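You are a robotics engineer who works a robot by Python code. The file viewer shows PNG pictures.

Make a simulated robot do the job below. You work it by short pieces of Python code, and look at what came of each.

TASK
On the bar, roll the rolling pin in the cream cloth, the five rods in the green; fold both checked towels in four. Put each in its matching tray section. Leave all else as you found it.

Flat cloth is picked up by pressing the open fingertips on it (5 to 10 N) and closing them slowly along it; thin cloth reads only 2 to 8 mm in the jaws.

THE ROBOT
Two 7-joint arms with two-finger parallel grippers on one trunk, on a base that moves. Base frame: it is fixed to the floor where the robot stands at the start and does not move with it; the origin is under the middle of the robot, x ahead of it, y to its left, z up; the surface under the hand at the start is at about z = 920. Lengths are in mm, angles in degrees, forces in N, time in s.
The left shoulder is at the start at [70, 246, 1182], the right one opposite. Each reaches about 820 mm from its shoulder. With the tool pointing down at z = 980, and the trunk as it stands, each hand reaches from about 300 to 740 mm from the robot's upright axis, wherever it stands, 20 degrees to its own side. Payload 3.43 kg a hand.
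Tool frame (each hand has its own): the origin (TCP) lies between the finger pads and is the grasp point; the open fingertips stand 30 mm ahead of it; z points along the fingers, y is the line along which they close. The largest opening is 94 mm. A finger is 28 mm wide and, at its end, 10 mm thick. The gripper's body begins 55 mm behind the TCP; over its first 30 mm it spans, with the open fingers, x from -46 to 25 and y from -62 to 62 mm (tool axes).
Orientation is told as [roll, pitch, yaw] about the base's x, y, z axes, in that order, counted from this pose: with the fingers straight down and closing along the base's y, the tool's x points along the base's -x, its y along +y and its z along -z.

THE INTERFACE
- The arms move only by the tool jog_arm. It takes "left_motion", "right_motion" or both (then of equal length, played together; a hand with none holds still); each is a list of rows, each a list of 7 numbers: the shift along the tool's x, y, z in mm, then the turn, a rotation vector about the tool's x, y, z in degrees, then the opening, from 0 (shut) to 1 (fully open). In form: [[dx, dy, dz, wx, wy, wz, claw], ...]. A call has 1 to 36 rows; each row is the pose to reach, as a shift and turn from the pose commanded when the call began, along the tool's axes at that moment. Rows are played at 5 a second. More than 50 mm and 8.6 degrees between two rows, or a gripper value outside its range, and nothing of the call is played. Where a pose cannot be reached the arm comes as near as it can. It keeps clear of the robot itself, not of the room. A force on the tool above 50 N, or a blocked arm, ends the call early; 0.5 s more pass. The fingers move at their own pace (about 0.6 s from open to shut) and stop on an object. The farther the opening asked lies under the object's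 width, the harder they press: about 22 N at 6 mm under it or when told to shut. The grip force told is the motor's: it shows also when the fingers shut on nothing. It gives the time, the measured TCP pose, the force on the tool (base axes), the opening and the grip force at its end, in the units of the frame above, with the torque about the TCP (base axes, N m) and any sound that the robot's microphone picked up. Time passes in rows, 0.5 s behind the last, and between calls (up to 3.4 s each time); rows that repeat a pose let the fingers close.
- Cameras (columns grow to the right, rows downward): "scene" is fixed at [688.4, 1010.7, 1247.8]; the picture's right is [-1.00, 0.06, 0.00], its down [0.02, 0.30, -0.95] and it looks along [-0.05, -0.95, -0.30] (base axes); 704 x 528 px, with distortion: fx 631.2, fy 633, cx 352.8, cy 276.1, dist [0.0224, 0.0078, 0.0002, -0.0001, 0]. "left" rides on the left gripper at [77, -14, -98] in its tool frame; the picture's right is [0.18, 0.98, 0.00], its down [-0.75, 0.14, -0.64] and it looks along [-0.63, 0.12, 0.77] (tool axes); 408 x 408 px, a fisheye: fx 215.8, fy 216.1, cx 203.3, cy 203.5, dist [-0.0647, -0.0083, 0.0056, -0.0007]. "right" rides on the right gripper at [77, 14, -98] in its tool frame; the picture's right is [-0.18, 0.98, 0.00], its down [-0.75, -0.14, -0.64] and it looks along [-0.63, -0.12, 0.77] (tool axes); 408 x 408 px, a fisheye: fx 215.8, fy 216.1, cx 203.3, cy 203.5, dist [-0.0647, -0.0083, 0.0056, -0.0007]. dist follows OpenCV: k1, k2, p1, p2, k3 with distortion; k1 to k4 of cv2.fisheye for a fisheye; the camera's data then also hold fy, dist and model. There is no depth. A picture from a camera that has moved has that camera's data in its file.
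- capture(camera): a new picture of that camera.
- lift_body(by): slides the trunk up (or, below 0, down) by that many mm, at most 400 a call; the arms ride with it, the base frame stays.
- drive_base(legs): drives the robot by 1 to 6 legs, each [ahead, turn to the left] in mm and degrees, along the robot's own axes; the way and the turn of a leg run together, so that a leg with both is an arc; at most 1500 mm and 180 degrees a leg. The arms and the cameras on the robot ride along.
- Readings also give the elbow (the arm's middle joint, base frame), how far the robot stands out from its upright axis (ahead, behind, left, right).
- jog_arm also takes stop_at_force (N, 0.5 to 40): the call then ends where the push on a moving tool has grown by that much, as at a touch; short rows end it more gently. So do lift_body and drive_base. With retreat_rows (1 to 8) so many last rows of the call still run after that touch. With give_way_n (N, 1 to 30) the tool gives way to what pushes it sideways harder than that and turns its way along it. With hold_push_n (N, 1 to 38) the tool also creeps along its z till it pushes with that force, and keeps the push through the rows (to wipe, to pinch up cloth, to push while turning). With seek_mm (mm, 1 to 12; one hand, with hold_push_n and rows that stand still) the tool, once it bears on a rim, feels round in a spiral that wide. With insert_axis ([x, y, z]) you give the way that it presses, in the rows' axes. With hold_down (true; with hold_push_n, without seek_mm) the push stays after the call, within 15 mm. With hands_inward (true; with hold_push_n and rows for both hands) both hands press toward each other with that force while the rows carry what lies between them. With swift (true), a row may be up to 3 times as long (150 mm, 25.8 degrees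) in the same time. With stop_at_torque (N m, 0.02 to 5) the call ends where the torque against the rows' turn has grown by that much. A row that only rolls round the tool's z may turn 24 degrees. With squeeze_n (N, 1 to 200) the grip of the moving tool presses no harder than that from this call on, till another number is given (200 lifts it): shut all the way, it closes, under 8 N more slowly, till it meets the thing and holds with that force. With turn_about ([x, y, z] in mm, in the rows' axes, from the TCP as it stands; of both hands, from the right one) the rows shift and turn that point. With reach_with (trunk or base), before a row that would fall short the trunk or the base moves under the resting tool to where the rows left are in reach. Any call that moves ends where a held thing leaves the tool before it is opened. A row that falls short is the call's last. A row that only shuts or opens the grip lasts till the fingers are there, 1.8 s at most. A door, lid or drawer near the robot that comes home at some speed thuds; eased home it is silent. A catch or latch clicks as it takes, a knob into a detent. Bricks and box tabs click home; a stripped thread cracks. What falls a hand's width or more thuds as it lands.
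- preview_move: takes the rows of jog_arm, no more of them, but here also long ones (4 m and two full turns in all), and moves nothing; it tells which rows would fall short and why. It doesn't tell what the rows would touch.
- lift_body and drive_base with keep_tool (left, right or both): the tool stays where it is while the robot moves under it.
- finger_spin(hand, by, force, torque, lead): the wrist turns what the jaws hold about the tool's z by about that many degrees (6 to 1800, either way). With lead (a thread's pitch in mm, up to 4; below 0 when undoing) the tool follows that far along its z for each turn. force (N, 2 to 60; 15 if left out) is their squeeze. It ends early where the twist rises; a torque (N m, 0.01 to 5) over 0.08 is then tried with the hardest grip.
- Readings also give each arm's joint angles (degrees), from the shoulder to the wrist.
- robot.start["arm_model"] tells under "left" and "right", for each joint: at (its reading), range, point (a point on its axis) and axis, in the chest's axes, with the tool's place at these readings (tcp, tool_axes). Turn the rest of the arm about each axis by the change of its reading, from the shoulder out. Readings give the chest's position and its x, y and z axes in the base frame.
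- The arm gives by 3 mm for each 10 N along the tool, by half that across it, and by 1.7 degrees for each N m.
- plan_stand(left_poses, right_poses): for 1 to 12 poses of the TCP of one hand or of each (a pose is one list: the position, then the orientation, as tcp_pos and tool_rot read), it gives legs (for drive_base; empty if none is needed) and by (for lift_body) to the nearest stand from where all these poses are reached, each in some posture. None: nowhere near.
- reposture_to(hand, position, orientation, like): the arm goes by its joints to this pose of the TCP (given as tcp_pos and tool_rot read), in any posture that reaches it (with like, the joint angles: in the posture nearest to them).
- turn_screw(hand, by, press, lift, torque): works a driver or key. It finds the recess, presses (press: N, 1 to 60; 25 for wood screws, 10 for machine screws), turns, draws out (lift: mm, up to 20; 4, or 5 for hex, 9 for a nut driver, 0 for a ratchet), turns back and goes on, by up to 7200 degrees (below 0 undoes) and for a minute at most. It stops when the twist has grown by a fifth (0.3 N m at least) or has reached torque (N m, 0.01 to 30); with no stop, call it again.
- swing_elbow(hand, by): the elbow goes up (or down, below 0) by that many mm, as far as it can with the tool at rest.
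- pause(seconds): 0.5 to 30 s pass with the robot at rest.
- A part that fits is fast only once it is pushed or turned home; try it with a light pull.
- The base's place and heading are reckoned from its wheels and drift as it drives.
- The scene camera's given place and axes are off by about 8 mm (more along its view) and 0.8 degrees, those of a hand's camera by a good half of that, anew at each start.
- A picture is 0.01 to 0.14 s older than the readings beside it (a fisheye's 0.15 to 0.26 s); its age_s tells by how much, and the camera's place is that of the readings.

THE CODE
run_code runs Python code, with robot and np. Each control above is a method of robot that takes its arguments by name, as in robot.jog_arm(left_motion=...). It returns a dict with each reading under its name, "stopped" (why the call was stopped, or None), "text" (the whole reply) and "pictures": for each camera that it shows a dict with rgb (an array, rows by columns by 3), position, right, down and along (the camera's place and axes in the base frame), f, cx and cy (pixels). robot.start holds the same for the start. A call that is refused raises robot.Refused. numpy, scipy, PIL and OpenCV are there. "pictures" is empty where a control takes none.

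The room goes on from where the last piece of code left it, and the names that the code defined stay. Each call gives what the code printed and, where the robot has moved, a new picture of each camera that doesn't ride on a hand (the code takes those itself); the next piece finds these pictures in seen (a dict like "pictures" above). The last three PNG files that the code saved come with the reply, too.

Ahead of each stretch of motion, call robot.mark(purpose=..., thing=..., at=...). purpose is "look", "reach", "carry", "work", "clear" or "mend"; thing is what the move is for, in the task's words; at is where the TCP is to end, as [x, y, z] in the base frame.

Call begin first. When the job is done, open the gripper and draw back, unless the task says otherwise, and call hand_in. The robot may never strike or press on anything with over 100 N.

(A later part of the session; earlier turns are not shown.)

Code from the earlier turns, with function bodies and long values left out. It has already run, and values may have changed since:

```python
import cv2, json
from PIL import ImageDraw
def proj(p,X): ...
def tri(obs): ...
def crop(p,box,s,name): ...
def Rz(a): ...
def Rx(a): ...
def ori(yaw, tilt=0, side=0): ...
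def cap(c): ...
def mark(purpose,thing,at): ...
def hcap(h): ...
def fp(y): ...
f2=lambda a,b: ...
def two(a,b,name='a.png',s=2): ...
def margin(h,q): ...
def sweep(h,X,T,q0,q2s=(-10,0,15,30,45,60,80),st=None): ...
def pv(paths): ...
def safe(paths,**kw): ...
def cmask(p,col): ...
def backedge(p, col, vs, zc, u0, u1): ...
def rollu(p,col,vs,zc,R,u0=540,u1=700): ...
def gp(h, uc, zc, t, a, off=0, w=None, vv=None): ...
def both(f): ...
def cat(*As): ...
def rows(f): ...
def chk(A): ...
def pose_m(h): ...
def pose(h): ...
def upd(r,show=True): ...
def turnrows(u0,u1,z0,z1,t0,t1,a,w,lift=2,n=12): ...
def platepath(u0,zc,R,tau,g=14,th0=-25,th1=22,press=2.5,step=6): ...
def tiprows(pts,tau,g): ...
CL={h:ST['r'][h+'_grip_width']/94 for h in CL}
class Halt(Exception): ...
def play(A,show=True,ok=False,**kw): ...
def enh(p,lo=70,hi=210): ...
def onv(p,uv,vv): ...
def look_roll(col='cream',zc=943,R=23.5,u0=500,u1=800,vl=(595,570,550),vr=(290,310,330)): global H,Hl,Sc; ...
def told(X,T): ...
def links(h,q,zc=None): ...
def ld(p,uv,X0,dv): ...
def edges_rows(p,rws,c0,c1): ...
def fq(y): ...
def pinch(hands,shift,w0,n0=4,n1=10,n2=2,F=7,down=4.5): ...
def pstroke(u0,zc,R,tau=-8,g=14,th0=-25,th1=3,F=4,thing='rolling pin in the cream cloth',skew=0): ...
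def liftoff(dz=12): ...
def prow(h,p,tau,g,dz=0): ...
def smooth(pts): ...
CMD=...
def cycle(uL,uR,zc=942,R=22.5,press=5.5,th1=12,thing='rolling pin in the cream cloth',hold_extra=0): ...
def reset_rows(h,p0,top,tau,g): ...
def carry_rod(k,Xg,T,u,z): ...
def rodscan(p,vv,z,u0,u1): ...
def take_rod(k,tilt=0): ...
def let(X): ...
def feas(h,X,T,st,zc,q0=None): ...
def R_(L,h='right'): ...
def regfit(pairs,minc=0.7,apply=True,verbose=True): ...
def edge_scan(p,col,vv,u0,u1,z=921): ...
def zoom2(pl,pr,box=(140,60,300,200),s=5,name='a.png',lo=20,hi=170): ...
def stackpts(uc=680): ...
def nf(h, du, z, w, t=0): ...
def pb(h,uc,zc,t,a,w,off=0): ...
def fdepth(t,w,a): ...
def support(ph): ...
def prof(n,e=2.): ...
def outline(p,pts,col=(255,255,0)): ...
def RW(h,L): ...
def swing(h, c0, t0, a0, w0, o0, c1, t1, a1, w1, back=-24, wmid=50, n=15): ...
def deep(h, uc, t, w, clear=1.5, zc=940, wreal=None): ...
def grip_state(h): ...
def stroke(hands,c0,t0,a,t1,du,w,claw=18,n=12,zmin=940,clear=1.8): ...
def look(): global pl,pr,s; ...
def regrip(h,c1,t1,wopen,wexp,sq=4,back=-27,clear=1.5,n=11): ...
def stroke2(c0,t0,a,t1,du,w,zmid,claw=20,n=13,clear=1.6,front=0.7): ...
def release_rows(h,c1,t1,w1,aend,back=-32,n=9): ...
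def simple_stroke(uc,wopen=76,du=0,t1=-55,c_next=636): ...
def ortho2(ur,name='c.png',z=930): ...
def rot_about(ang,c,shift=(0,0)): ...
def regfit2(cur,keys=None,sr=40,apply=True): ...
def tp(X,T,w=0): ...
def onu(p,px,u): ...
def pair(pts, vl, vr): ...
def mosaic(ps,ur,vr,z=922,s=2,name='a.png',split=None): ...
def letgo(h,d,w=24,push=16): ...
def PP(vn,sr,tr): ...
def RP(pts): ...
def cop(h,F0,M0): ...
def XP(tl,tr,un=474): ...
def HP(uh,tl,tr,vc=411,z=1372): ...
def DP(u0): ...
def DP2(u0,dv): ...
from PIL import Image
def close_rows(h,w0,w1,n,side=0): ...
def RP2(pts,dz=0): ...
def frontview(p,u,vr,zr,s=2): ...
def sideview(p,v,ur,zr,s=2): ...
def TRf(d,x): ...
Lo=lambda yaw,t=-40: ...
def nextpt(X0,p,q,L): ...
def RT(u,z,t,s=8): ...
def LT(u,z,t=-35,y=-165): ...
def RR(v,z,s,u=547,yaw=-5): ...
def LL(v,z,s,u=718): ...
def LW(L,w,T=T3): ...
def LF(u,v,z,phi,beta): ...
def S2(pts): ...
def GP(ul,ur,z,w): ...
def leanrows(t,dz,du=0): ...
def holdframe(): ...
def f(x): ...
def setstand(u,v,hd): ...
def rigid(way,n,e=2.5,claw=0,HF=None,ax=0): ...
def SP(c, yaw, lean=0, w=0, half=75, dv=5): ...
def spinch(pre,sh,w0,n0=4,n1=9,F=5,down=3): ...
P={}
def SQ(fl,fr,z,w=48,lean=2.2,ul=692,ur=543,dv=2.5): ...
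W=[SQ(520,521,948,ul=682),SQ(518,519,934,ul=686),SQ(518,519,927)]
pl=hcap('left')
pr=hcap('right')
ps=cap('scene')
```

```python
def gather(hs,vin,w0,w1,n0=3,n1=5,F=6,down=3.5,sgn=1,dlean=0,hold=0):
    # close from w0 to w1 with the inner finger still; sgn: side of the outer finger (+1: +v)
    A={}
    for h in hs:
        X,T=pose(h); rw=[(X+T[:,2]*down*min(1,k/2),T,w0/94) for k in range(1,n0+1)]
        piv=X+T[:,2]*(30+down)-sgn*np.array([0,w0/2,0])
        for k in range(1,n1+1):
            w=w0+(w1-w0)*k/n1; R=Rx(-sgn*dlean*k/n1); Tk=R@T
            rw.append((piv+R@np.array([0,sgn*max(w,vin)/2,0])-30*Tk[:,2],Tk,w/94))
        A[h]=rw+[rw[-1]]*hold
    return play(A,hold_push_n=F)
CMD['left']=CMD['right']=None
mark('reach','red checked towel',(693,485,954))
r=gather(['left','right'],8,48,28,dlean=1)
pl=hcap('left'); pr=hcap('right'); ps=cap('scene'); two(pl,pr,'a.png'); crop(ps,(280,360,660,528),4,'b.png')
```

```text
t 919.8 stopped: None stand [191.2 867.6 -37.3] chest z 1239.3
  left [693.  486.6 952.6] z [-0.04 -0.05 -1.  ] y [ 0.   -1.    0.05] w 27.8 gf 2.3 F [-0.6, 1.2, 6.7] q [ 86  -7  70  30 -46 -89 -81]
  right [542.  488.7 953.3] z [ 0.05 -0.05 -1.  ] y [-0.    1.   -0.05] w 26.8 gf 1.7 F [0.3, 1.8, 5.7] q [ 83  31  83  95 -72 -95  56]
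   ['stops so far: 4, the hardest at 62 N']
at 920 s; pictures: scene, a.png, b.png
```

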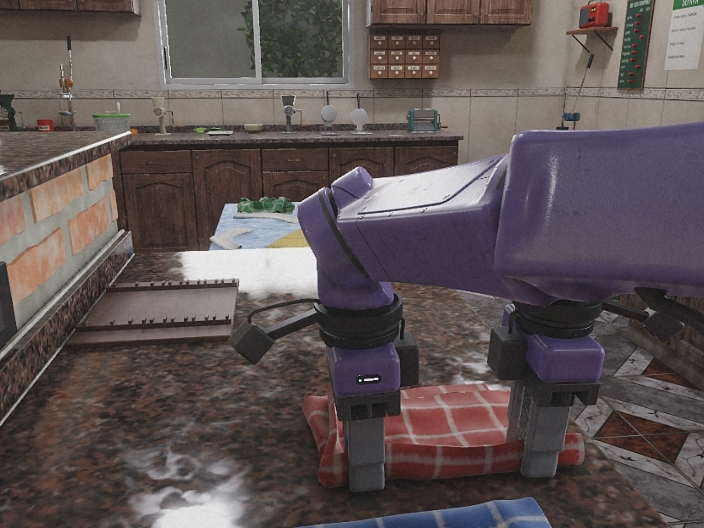

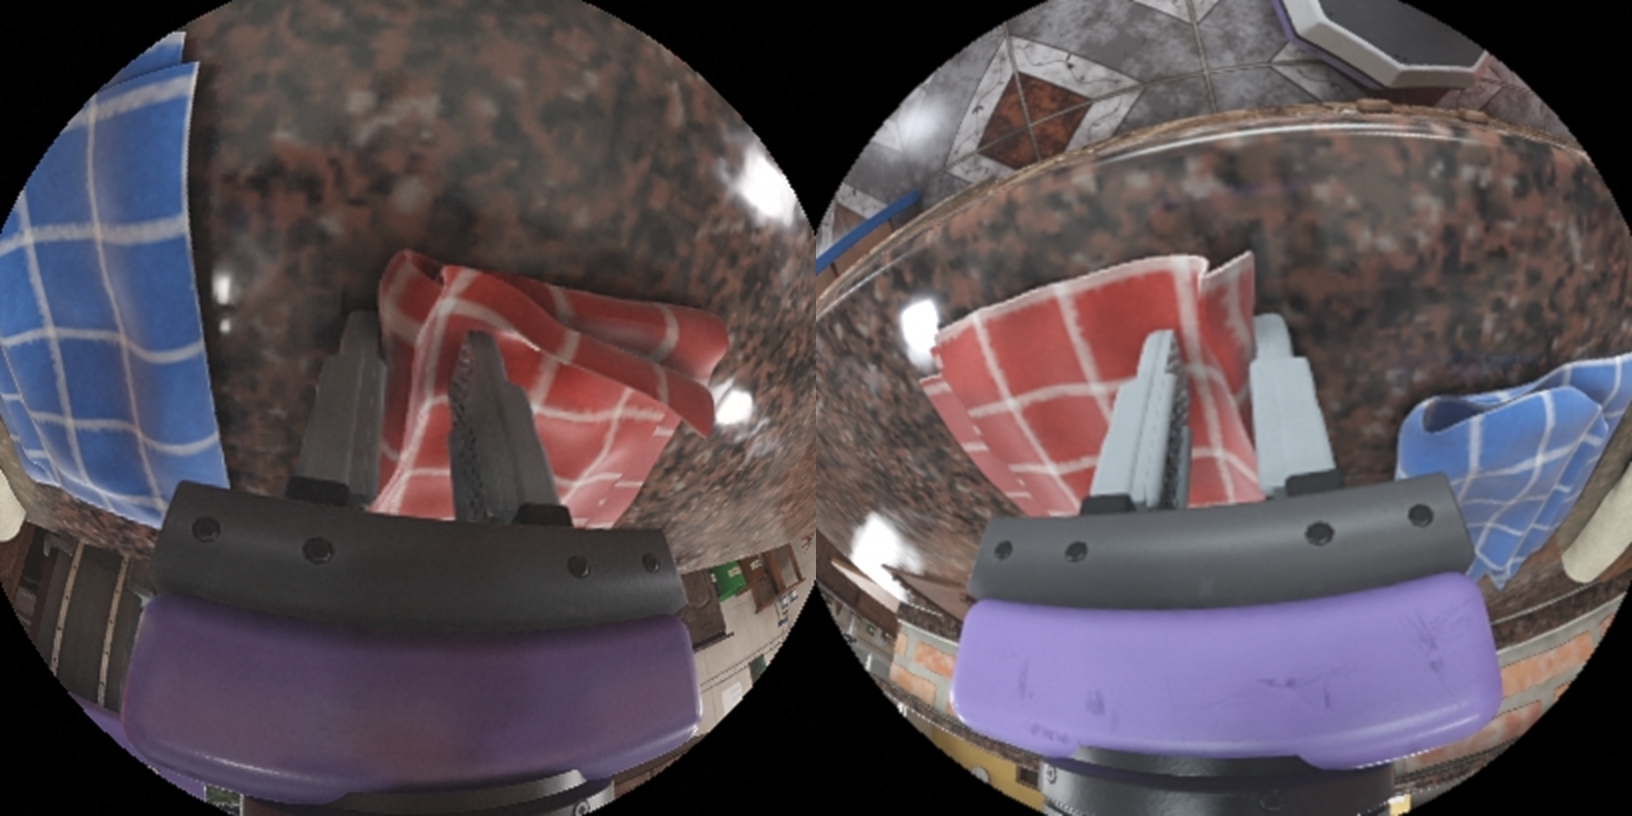

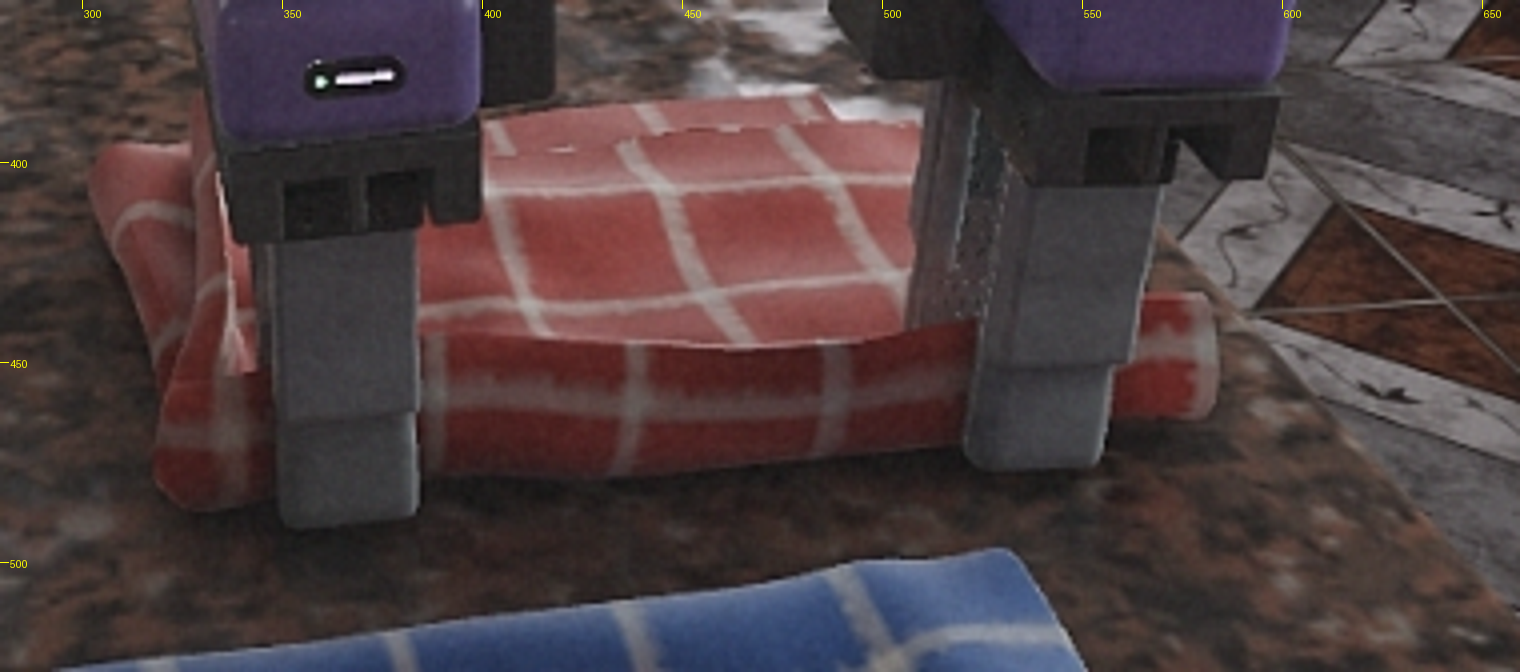

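```python
CMD['left']=CMD['right']=None
r=gather(['left','right'],8,27,0,n0=1,n1=6,down=3.5,dlean=1,hold=2)
pl=hcap('left'); pr=hcap('right'); ps=cap('scene'); two(pl,pr,'a.png'); crop(ps,(280,360,660,528),4,'b.png')
```

```text
t 922.0 stopped: None stand [191.3 867.5 -37.3] chest z 1239.3
  left [692.6 476.5 952.8] z [-0.04 -0.07 -1.  ] y [ 0.   -1.    0.07] w 13.6 gf 17.8 F [-2.8, 0.7, 6.2] q [ 84 -11  71  23 -45 -90 -84]
  right [542.  479.5 953.5] z [ 0.05 -0.07 -1.  ] y [-0.    1.   -0.07] w 6.6 gf 12.1 F [0.8, 1.3, 7.0] q [ 83  32  83  94 -73 -94  55]
   ['stops so far: 4, the hardest at 62 N']
at 922 s; pictures: scene, a.png, b.png
```

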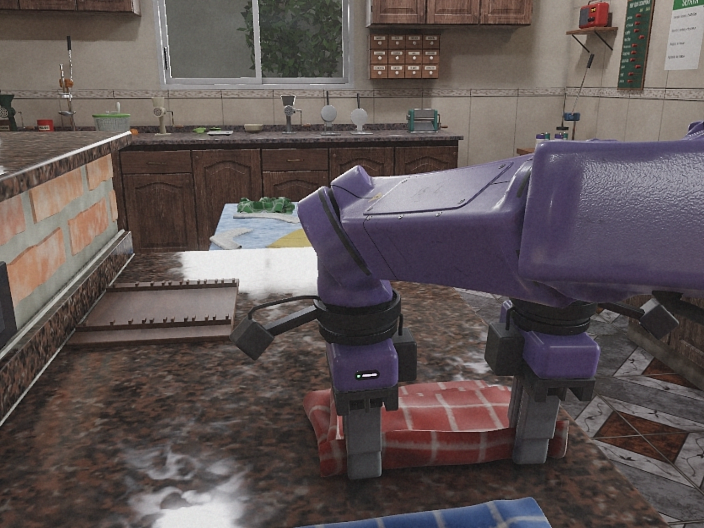

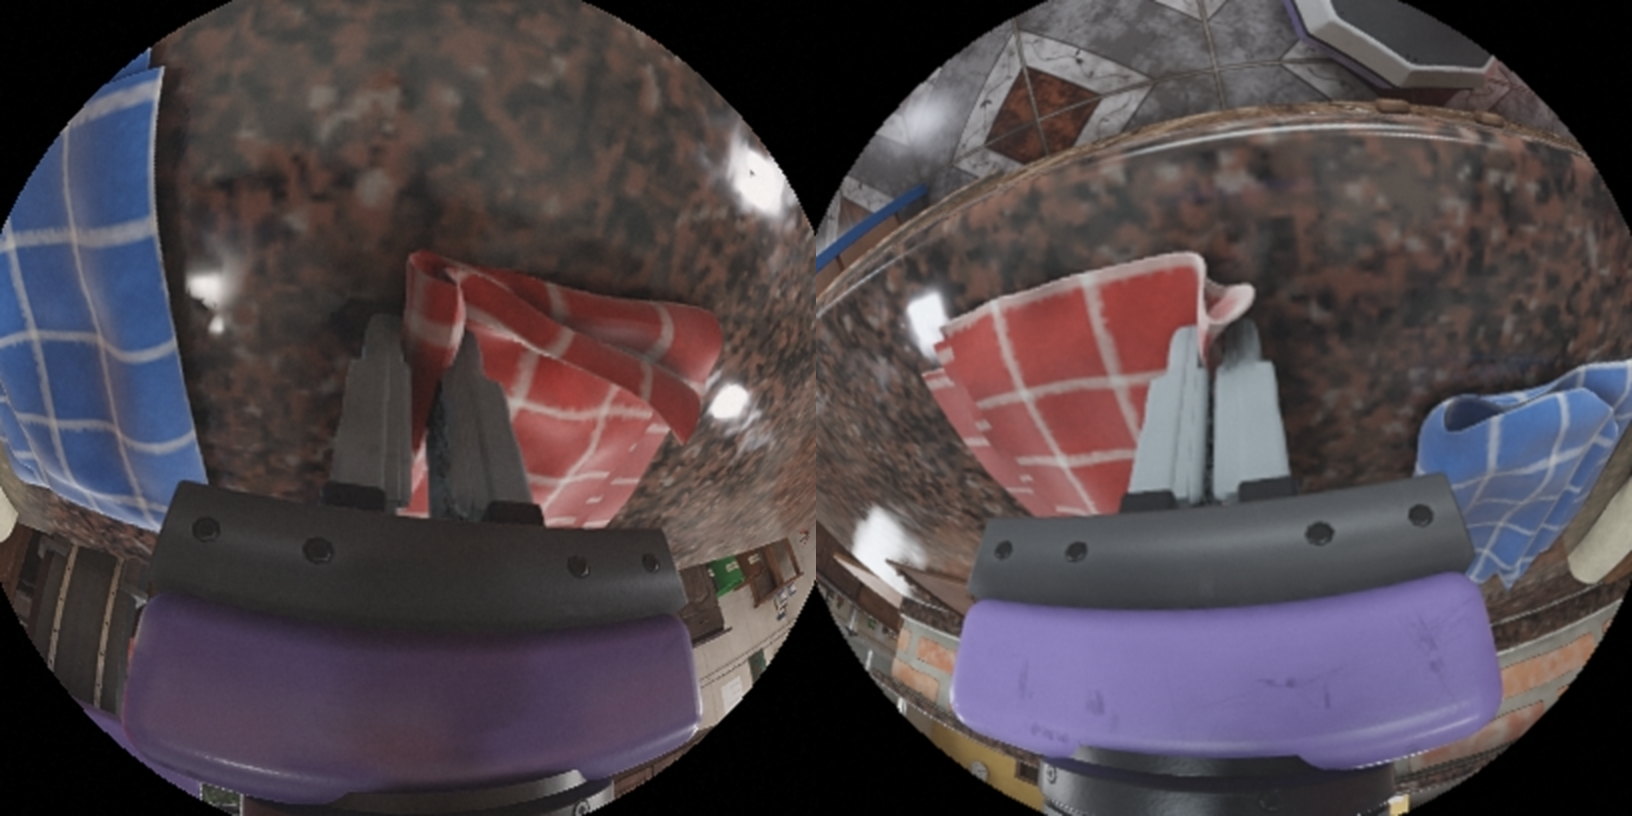

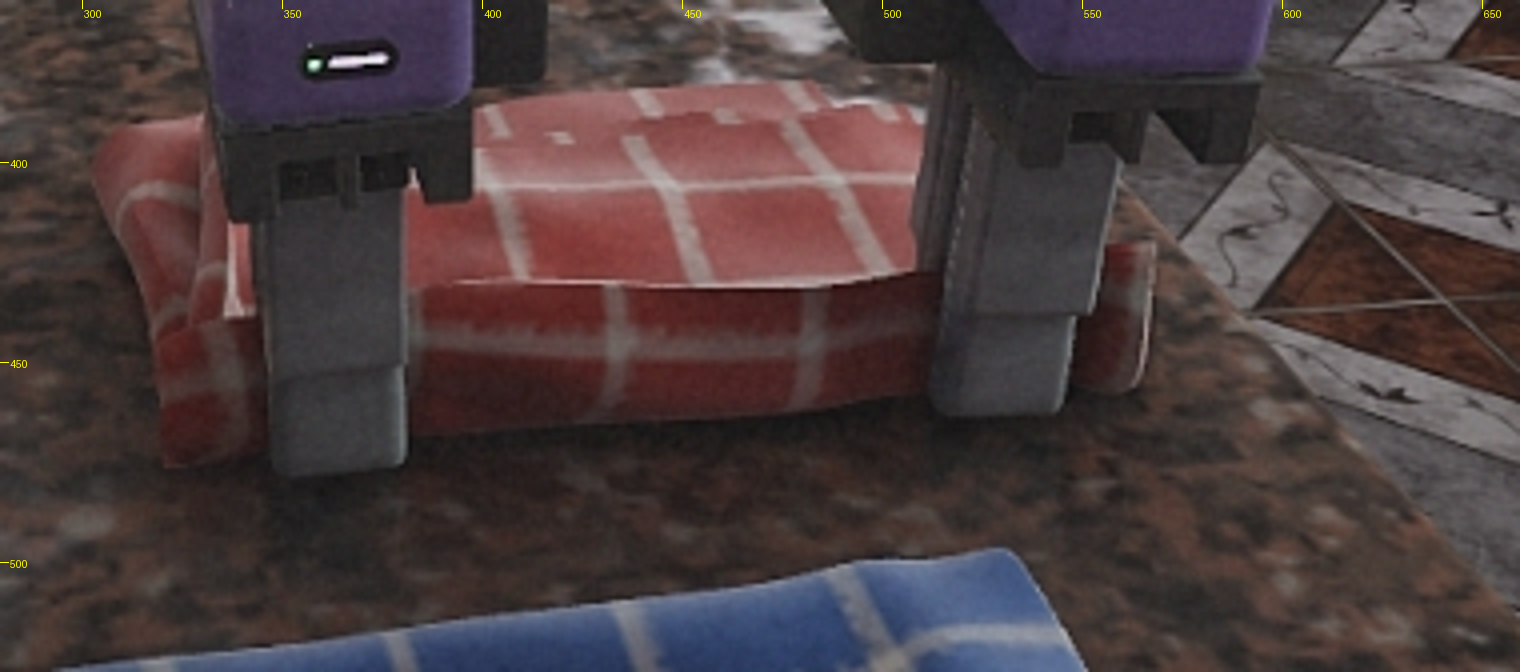

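```python
CMD['left']=CMD['right']=None; CL['left']=CL['right']=0
c,G=holdframe(); print(c)
for h,du in(('left',-1.5),('right',1.5)): G[h]=(G[h][0]+[du,0,0],G[h][1])
A=rigid([((c[0],c[1]-3,c[2]+20),0,0),((c[0],c[1]-18,c[2]+58),0,0)],7,e=2,HF=(c,G))
mark('carry','red checked towel',A['left'][-1][0])
if chk(A): r=play(A)
pl=hcap('left'); pr=hcap('right'); ps=cap('scene'); two(pl,pr,'a.png'); crop(ps,(280,320,660,500),4,'b.png')
```

```text
[617.48 475.98 923.25]
NOT PLAYED: left hand would fall short: row 6, 7 (row 6: the arm is stretched; short by 6.0 mm and 0.0 degrees; no clear posture reaches the last pose from here; it does with the base 100.0 mm ahead and 0.0 to the left and the trunk moved by -150.0; it does with the tool turned by [-20.0, -22.0, 2.0] degrees about the base axes; with reach_with the robot looks for a place from which the rows are in reach)
at 922 s; pictures: scene, a.png, b.png
```

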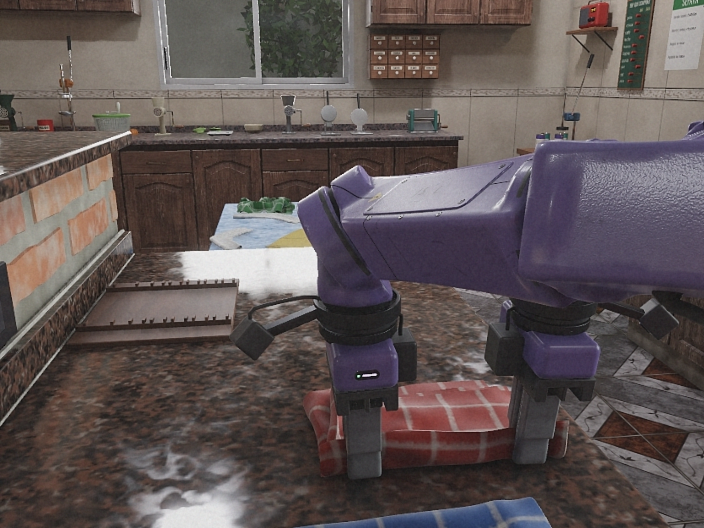

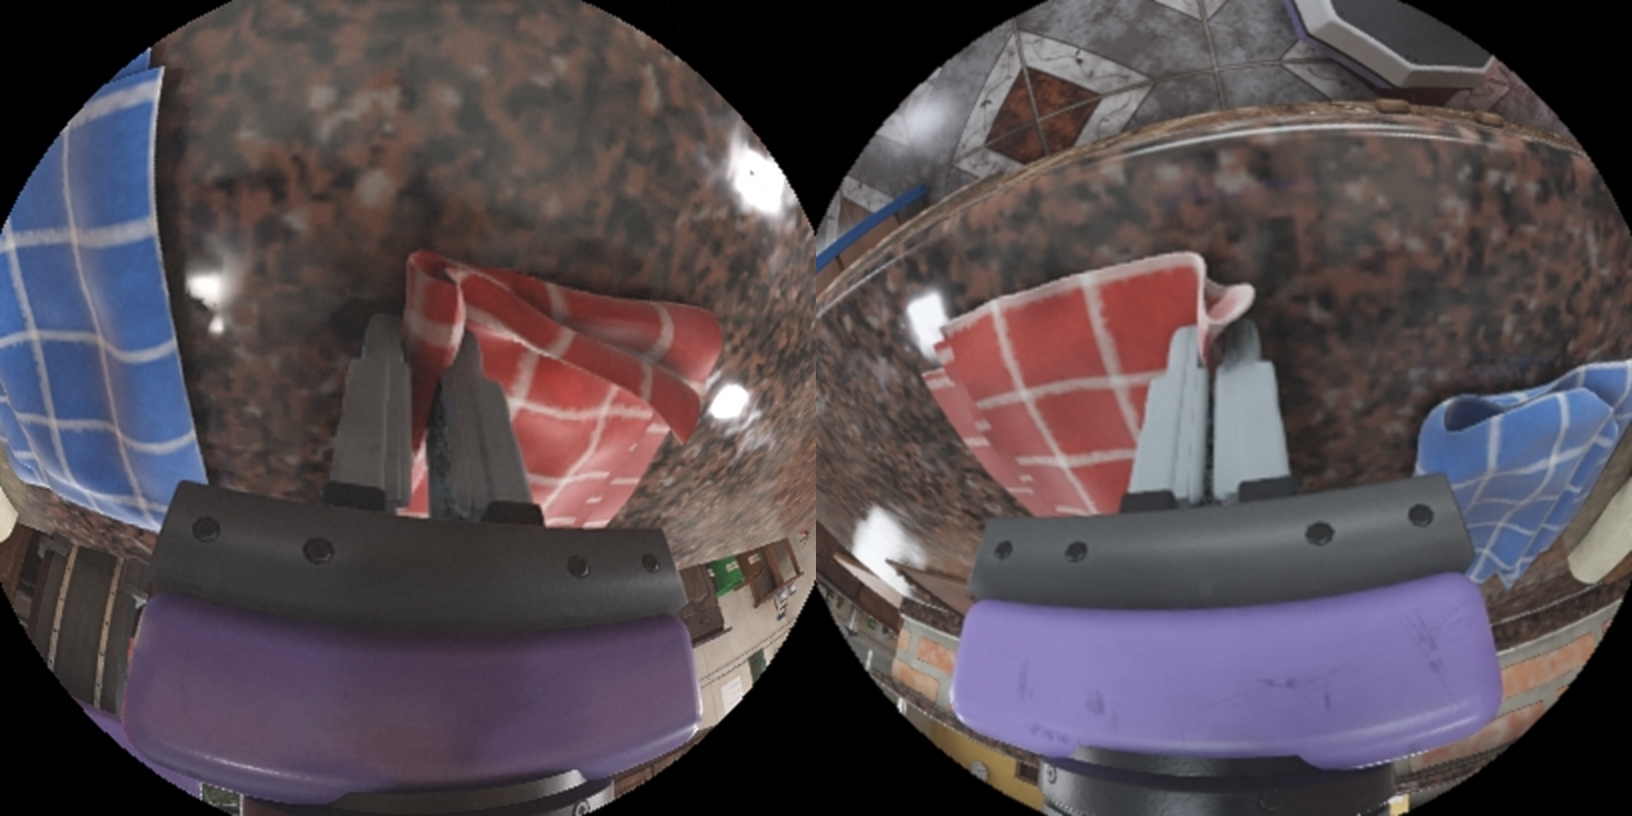

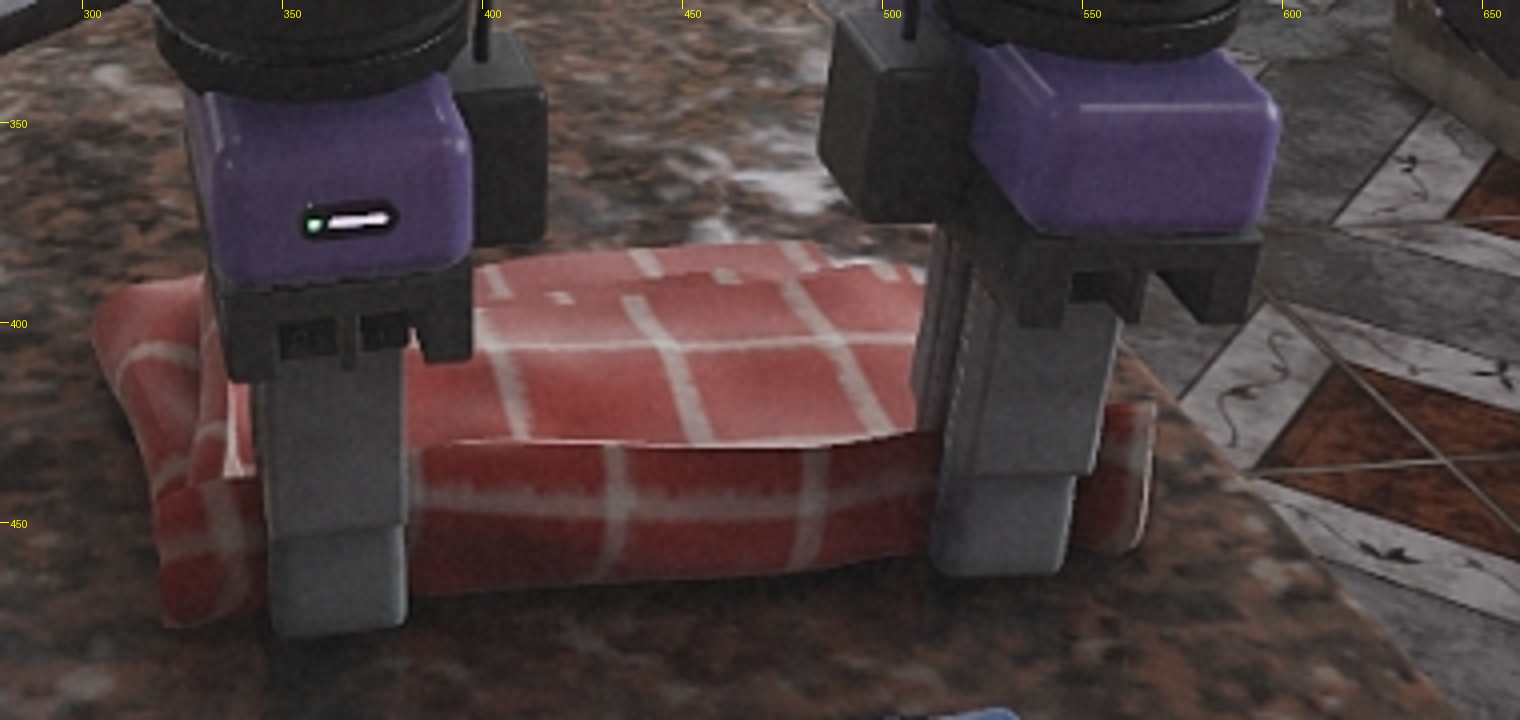

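```python
A=rigid([((c[0],c[1]+1,c[2]+25),0,0),((c[0],c[1]+8,c[2]+70),0,0)],7,e=2,HF=(c,G))
mark('carry','red checked towel',A['left'][-1][0])
if chk(A): r=play(A)
pl=hcap('left'); pr=hcap('right'); ps=cap('scene'); two(pl,pr,'a.png'); crop(ps,(280,320,660,500),4,'b.png')
```

```text
t 923.8 stopped: None stand [191.3 867.6 -37.3] chest z 1240.0
  left [ 691.9  484.1 1020.1] z [-0.04 -0.07 -1.  ] y [-0.   -1.    0.07] w 6.4 gf 16.2 F [-0.6, -0.6, -0.4] q [ 94  -3  71  39 -41 -93 -76]
  right [ 544.   485.7 1019.9] z [ 0.05 -0.07 -1.  ] y [-0.    1.   -0.07] w 6.4 gf 12.0 F [-0.6, 0.1, -0.5] q [  90   32   85   97  -63 -102   60]
   ['stops so far: 4, the hardest at 62 N']
at 924 s; pictures: scene, a.png, b.png
```

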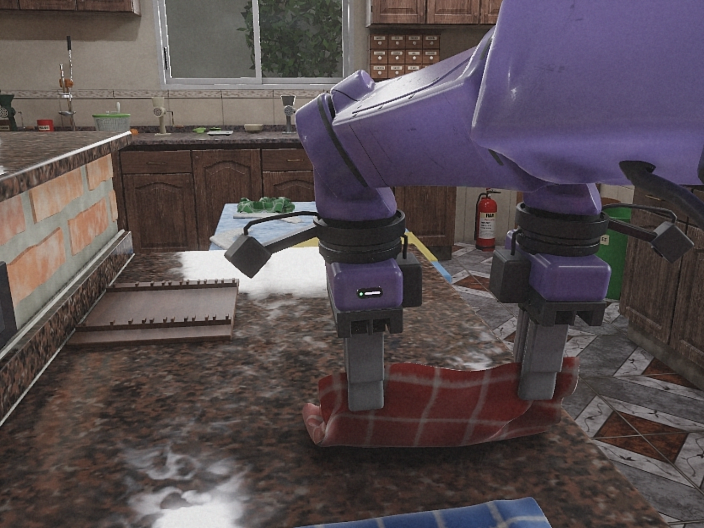

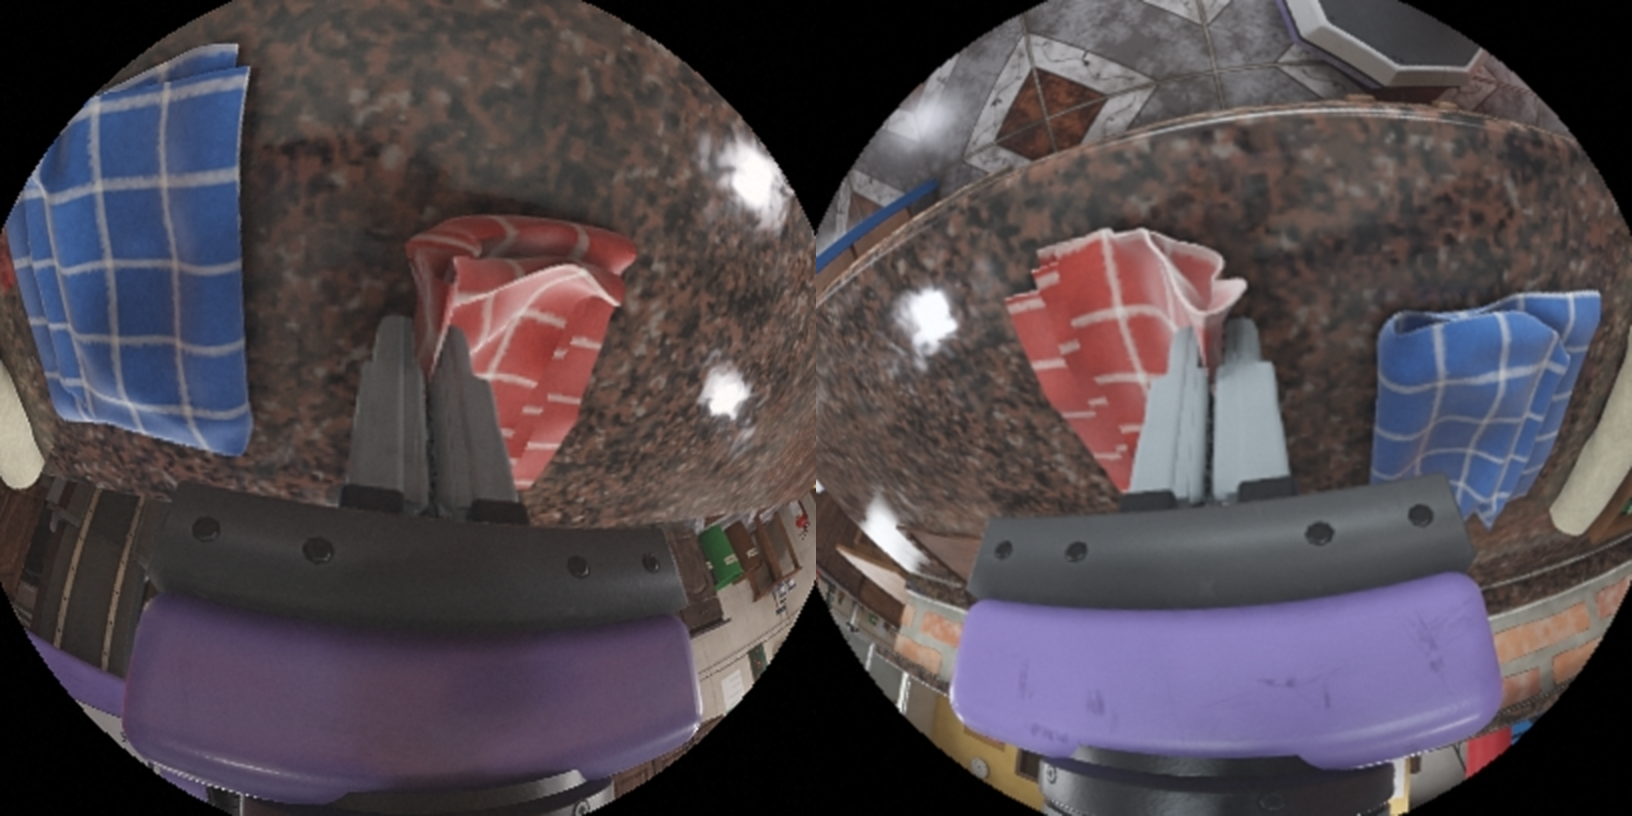

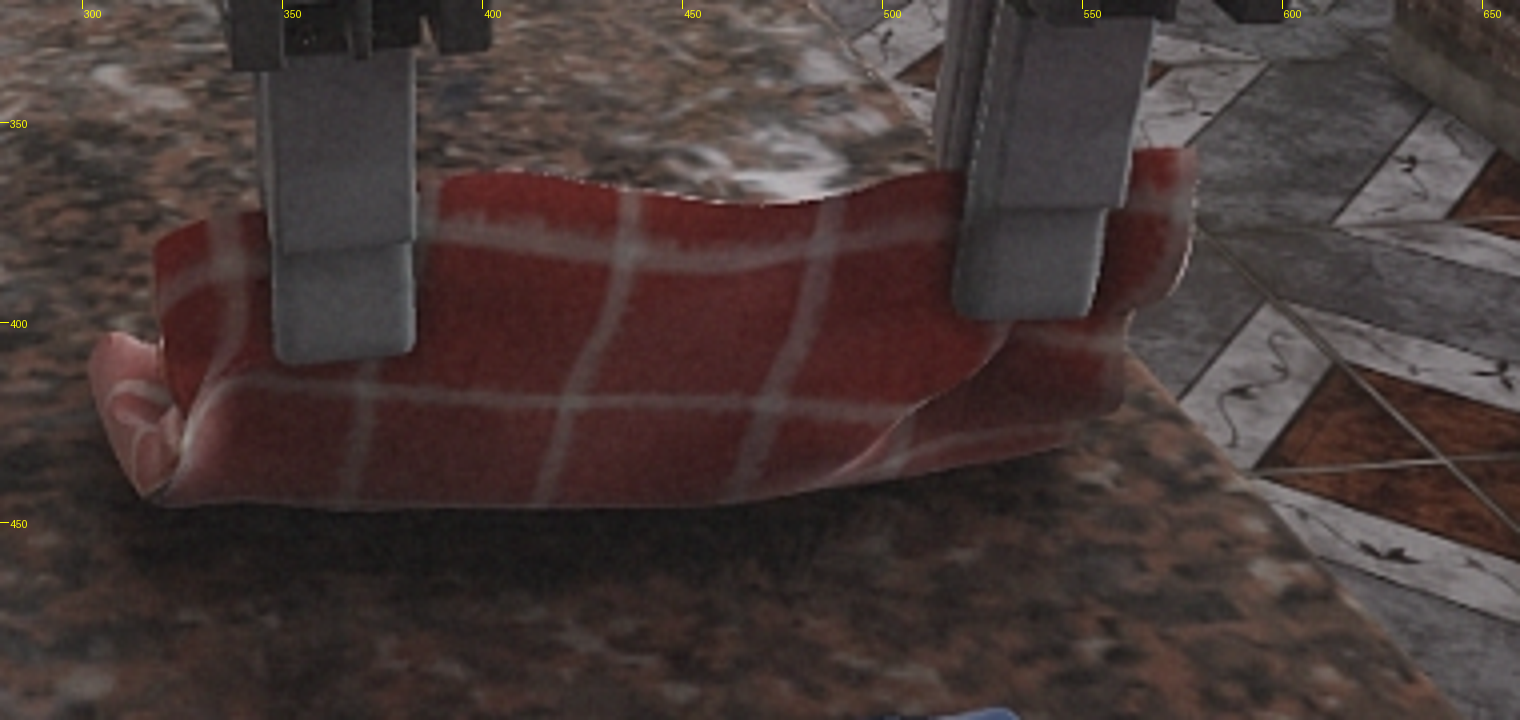

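```python
CMD['left']=CMD['right']=None
c,G=holdframe(); print(c)
A=rigid([((622,494,1060),0,0),((640,512,1125),10,0),((690,555,1168),43.7,0)],17,e=2.5)
mark('carry','red checked towel',A['left'][-1][0])
if chk(A): r=play(A)
pl=hcap('left'); pr=hcap('right'); ps=cap('scene'); two(pl,pr,'a.png'); crop(ps,(220,160,660,500),3,'b.png')
```

```text
[618.04 482.84 990.1 ]
t 927.7 stopped: None stand [191.3 867.5 -37.3] chest z 1239.2
  left [ 743.   607.  1197.3] z [ 0.02 -0.07 -1.  ] y [ 0.69 -0.72  0.07] w 6.4 gf 16.7 F [-0.6, -0.9, 0.1] q [ 121   22   65   69  -27 -104  -27]
  right [ 634.7  506.7 1196.9] z [ 0.08 -0.02 -1.  ] y [-0.69  0.72 -0.07] w 6.4 gf 12.3 F [-1.0, -0.2, -0.6] q [ 101   12   99   66  -43 -125   18]
   ['stops so far: 4, the hardest at 62 N']
at 928 s; pictures: scene, a.png, b.png
```

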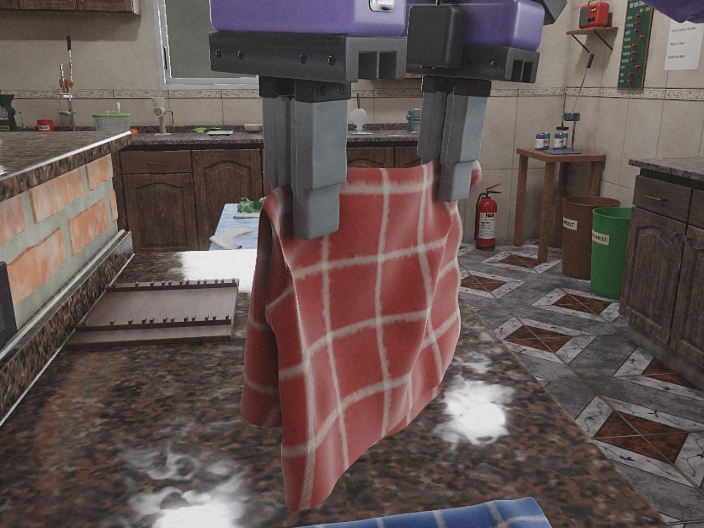

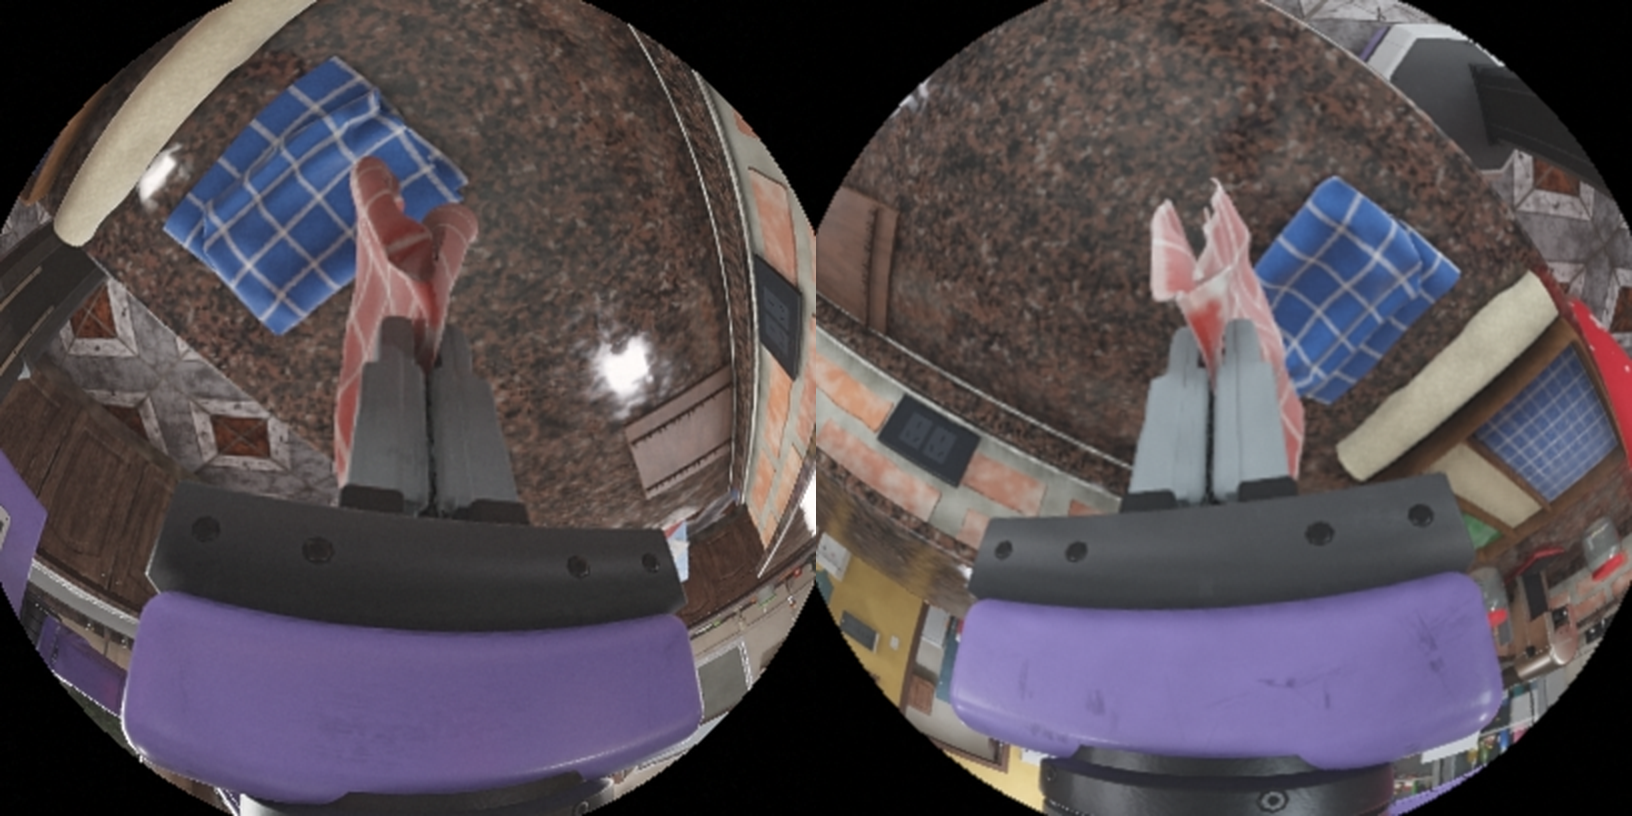

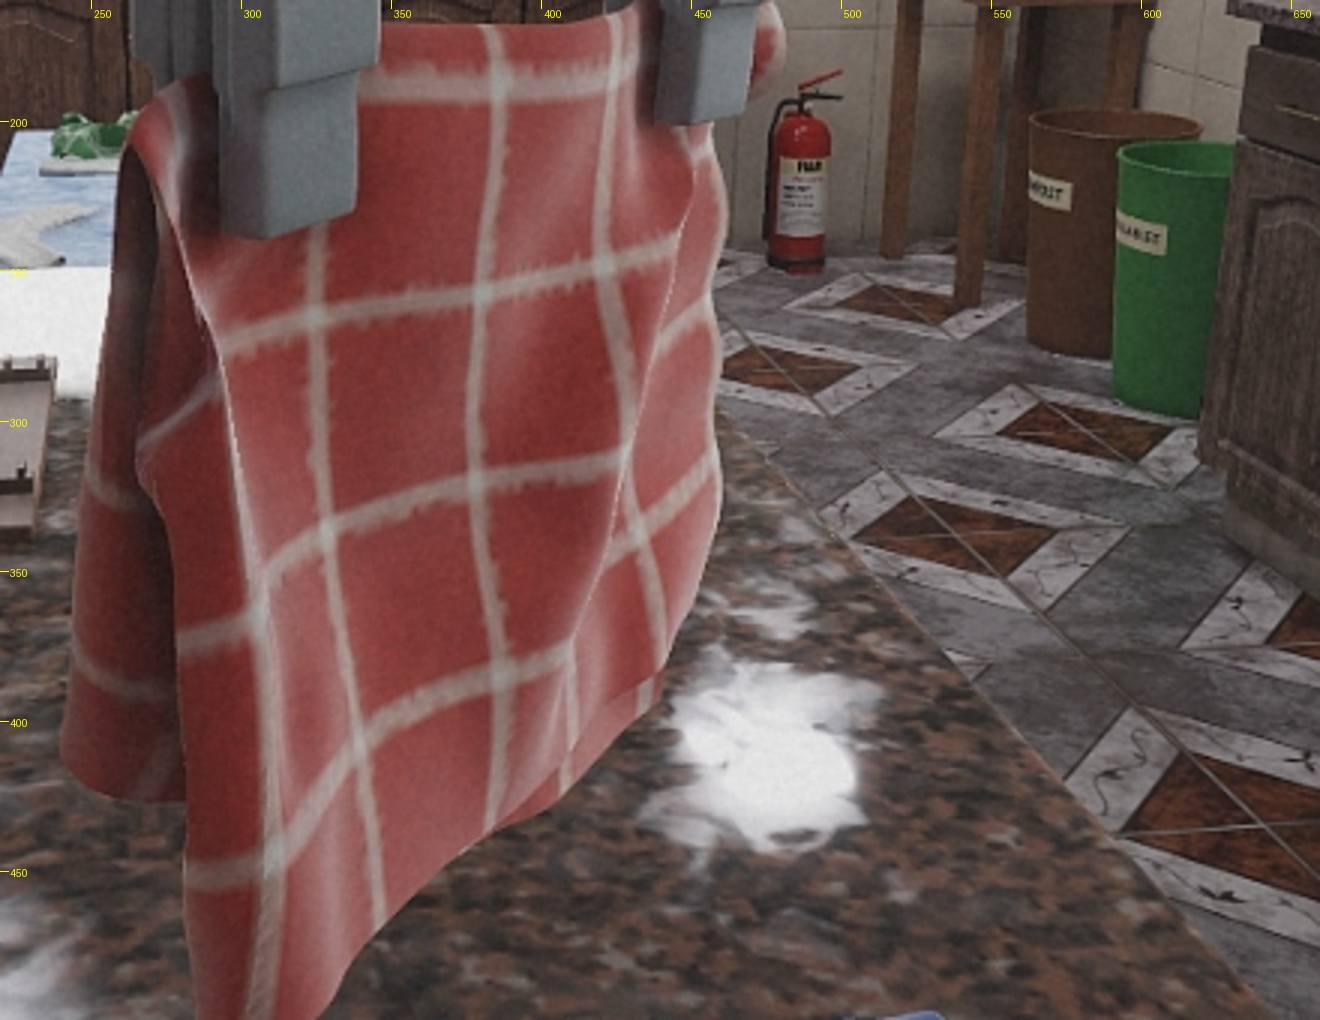

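```python
def planeview(p,c,yaw,off=0,sr=(-150,150),zr=(-210,60),s=3):
    R=Rz(yaw); ss=np.arange(sr[1],sr[0],-1/s); zs=np.arange(zr[1],zr[0],-1/s); Z,S_=np.meshgrid(zs,ss,indexing='ij')
    X=c+S_[...,None]*R[:,0]+off*R[:,1]+Z[...,None]*np.array([0,0,1.])
    uv=proj(p,X).astype(np.float32); im=Image.fromarray(cv2.remap(p['rgb'],uv[...,0],uv[...,1],cv2.INTER_CUBIC)); d=ImageDraw.Draw(im,'RGBA')
    for z in range(-200,51,25): y=(zr[1]-z)*s; d.line([(0,y),(im.width,y)],fill=(255,255,0,70)); d.text((2,y),str(z),fill=(255,255,0))
    for v in range(-150,151,50): x=(sr[1]-v)*s; d.line([(x,0),(x,im.height)],fill=(255,255,0,70)); d.text((x+2,2),str(v),fill=(255,255,0))
    return im
c,G=holdframe()
W=Image.new('RGB',(1800,810)); W.paste(planeview(ps,c,43.7,18),(0,0)); W.paste(planeview(ps,c,43.7,-12),(900,0)); W.save('a.png')
print('lower far corner',tri([(ps,296,510),(pl,185,79)]))
print('top far corner',tri([(ps,241,412),(pl,234,104)]))
W=Image.new('RGB',(1600,1000))
W.paste(crop(pl,(140,60,260,210),6,'b.png'),(0,0)); W.paste(crop(pr,(140,70,260,220),6,'b.png'),(800,0)); W.save('b.png')
```

```text
lower far corner (array([ 757.79,  648.83, 1015.62]), [array([-1.3,  0.3]), array([-0.5,  0.4])])
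top far corner (array([ 788.69,  595.75, 1050.81]), [array([-1. ,  0.1]), array([-0.4,  0.3])])
at 928 s; pictures: a.png, b.png
```

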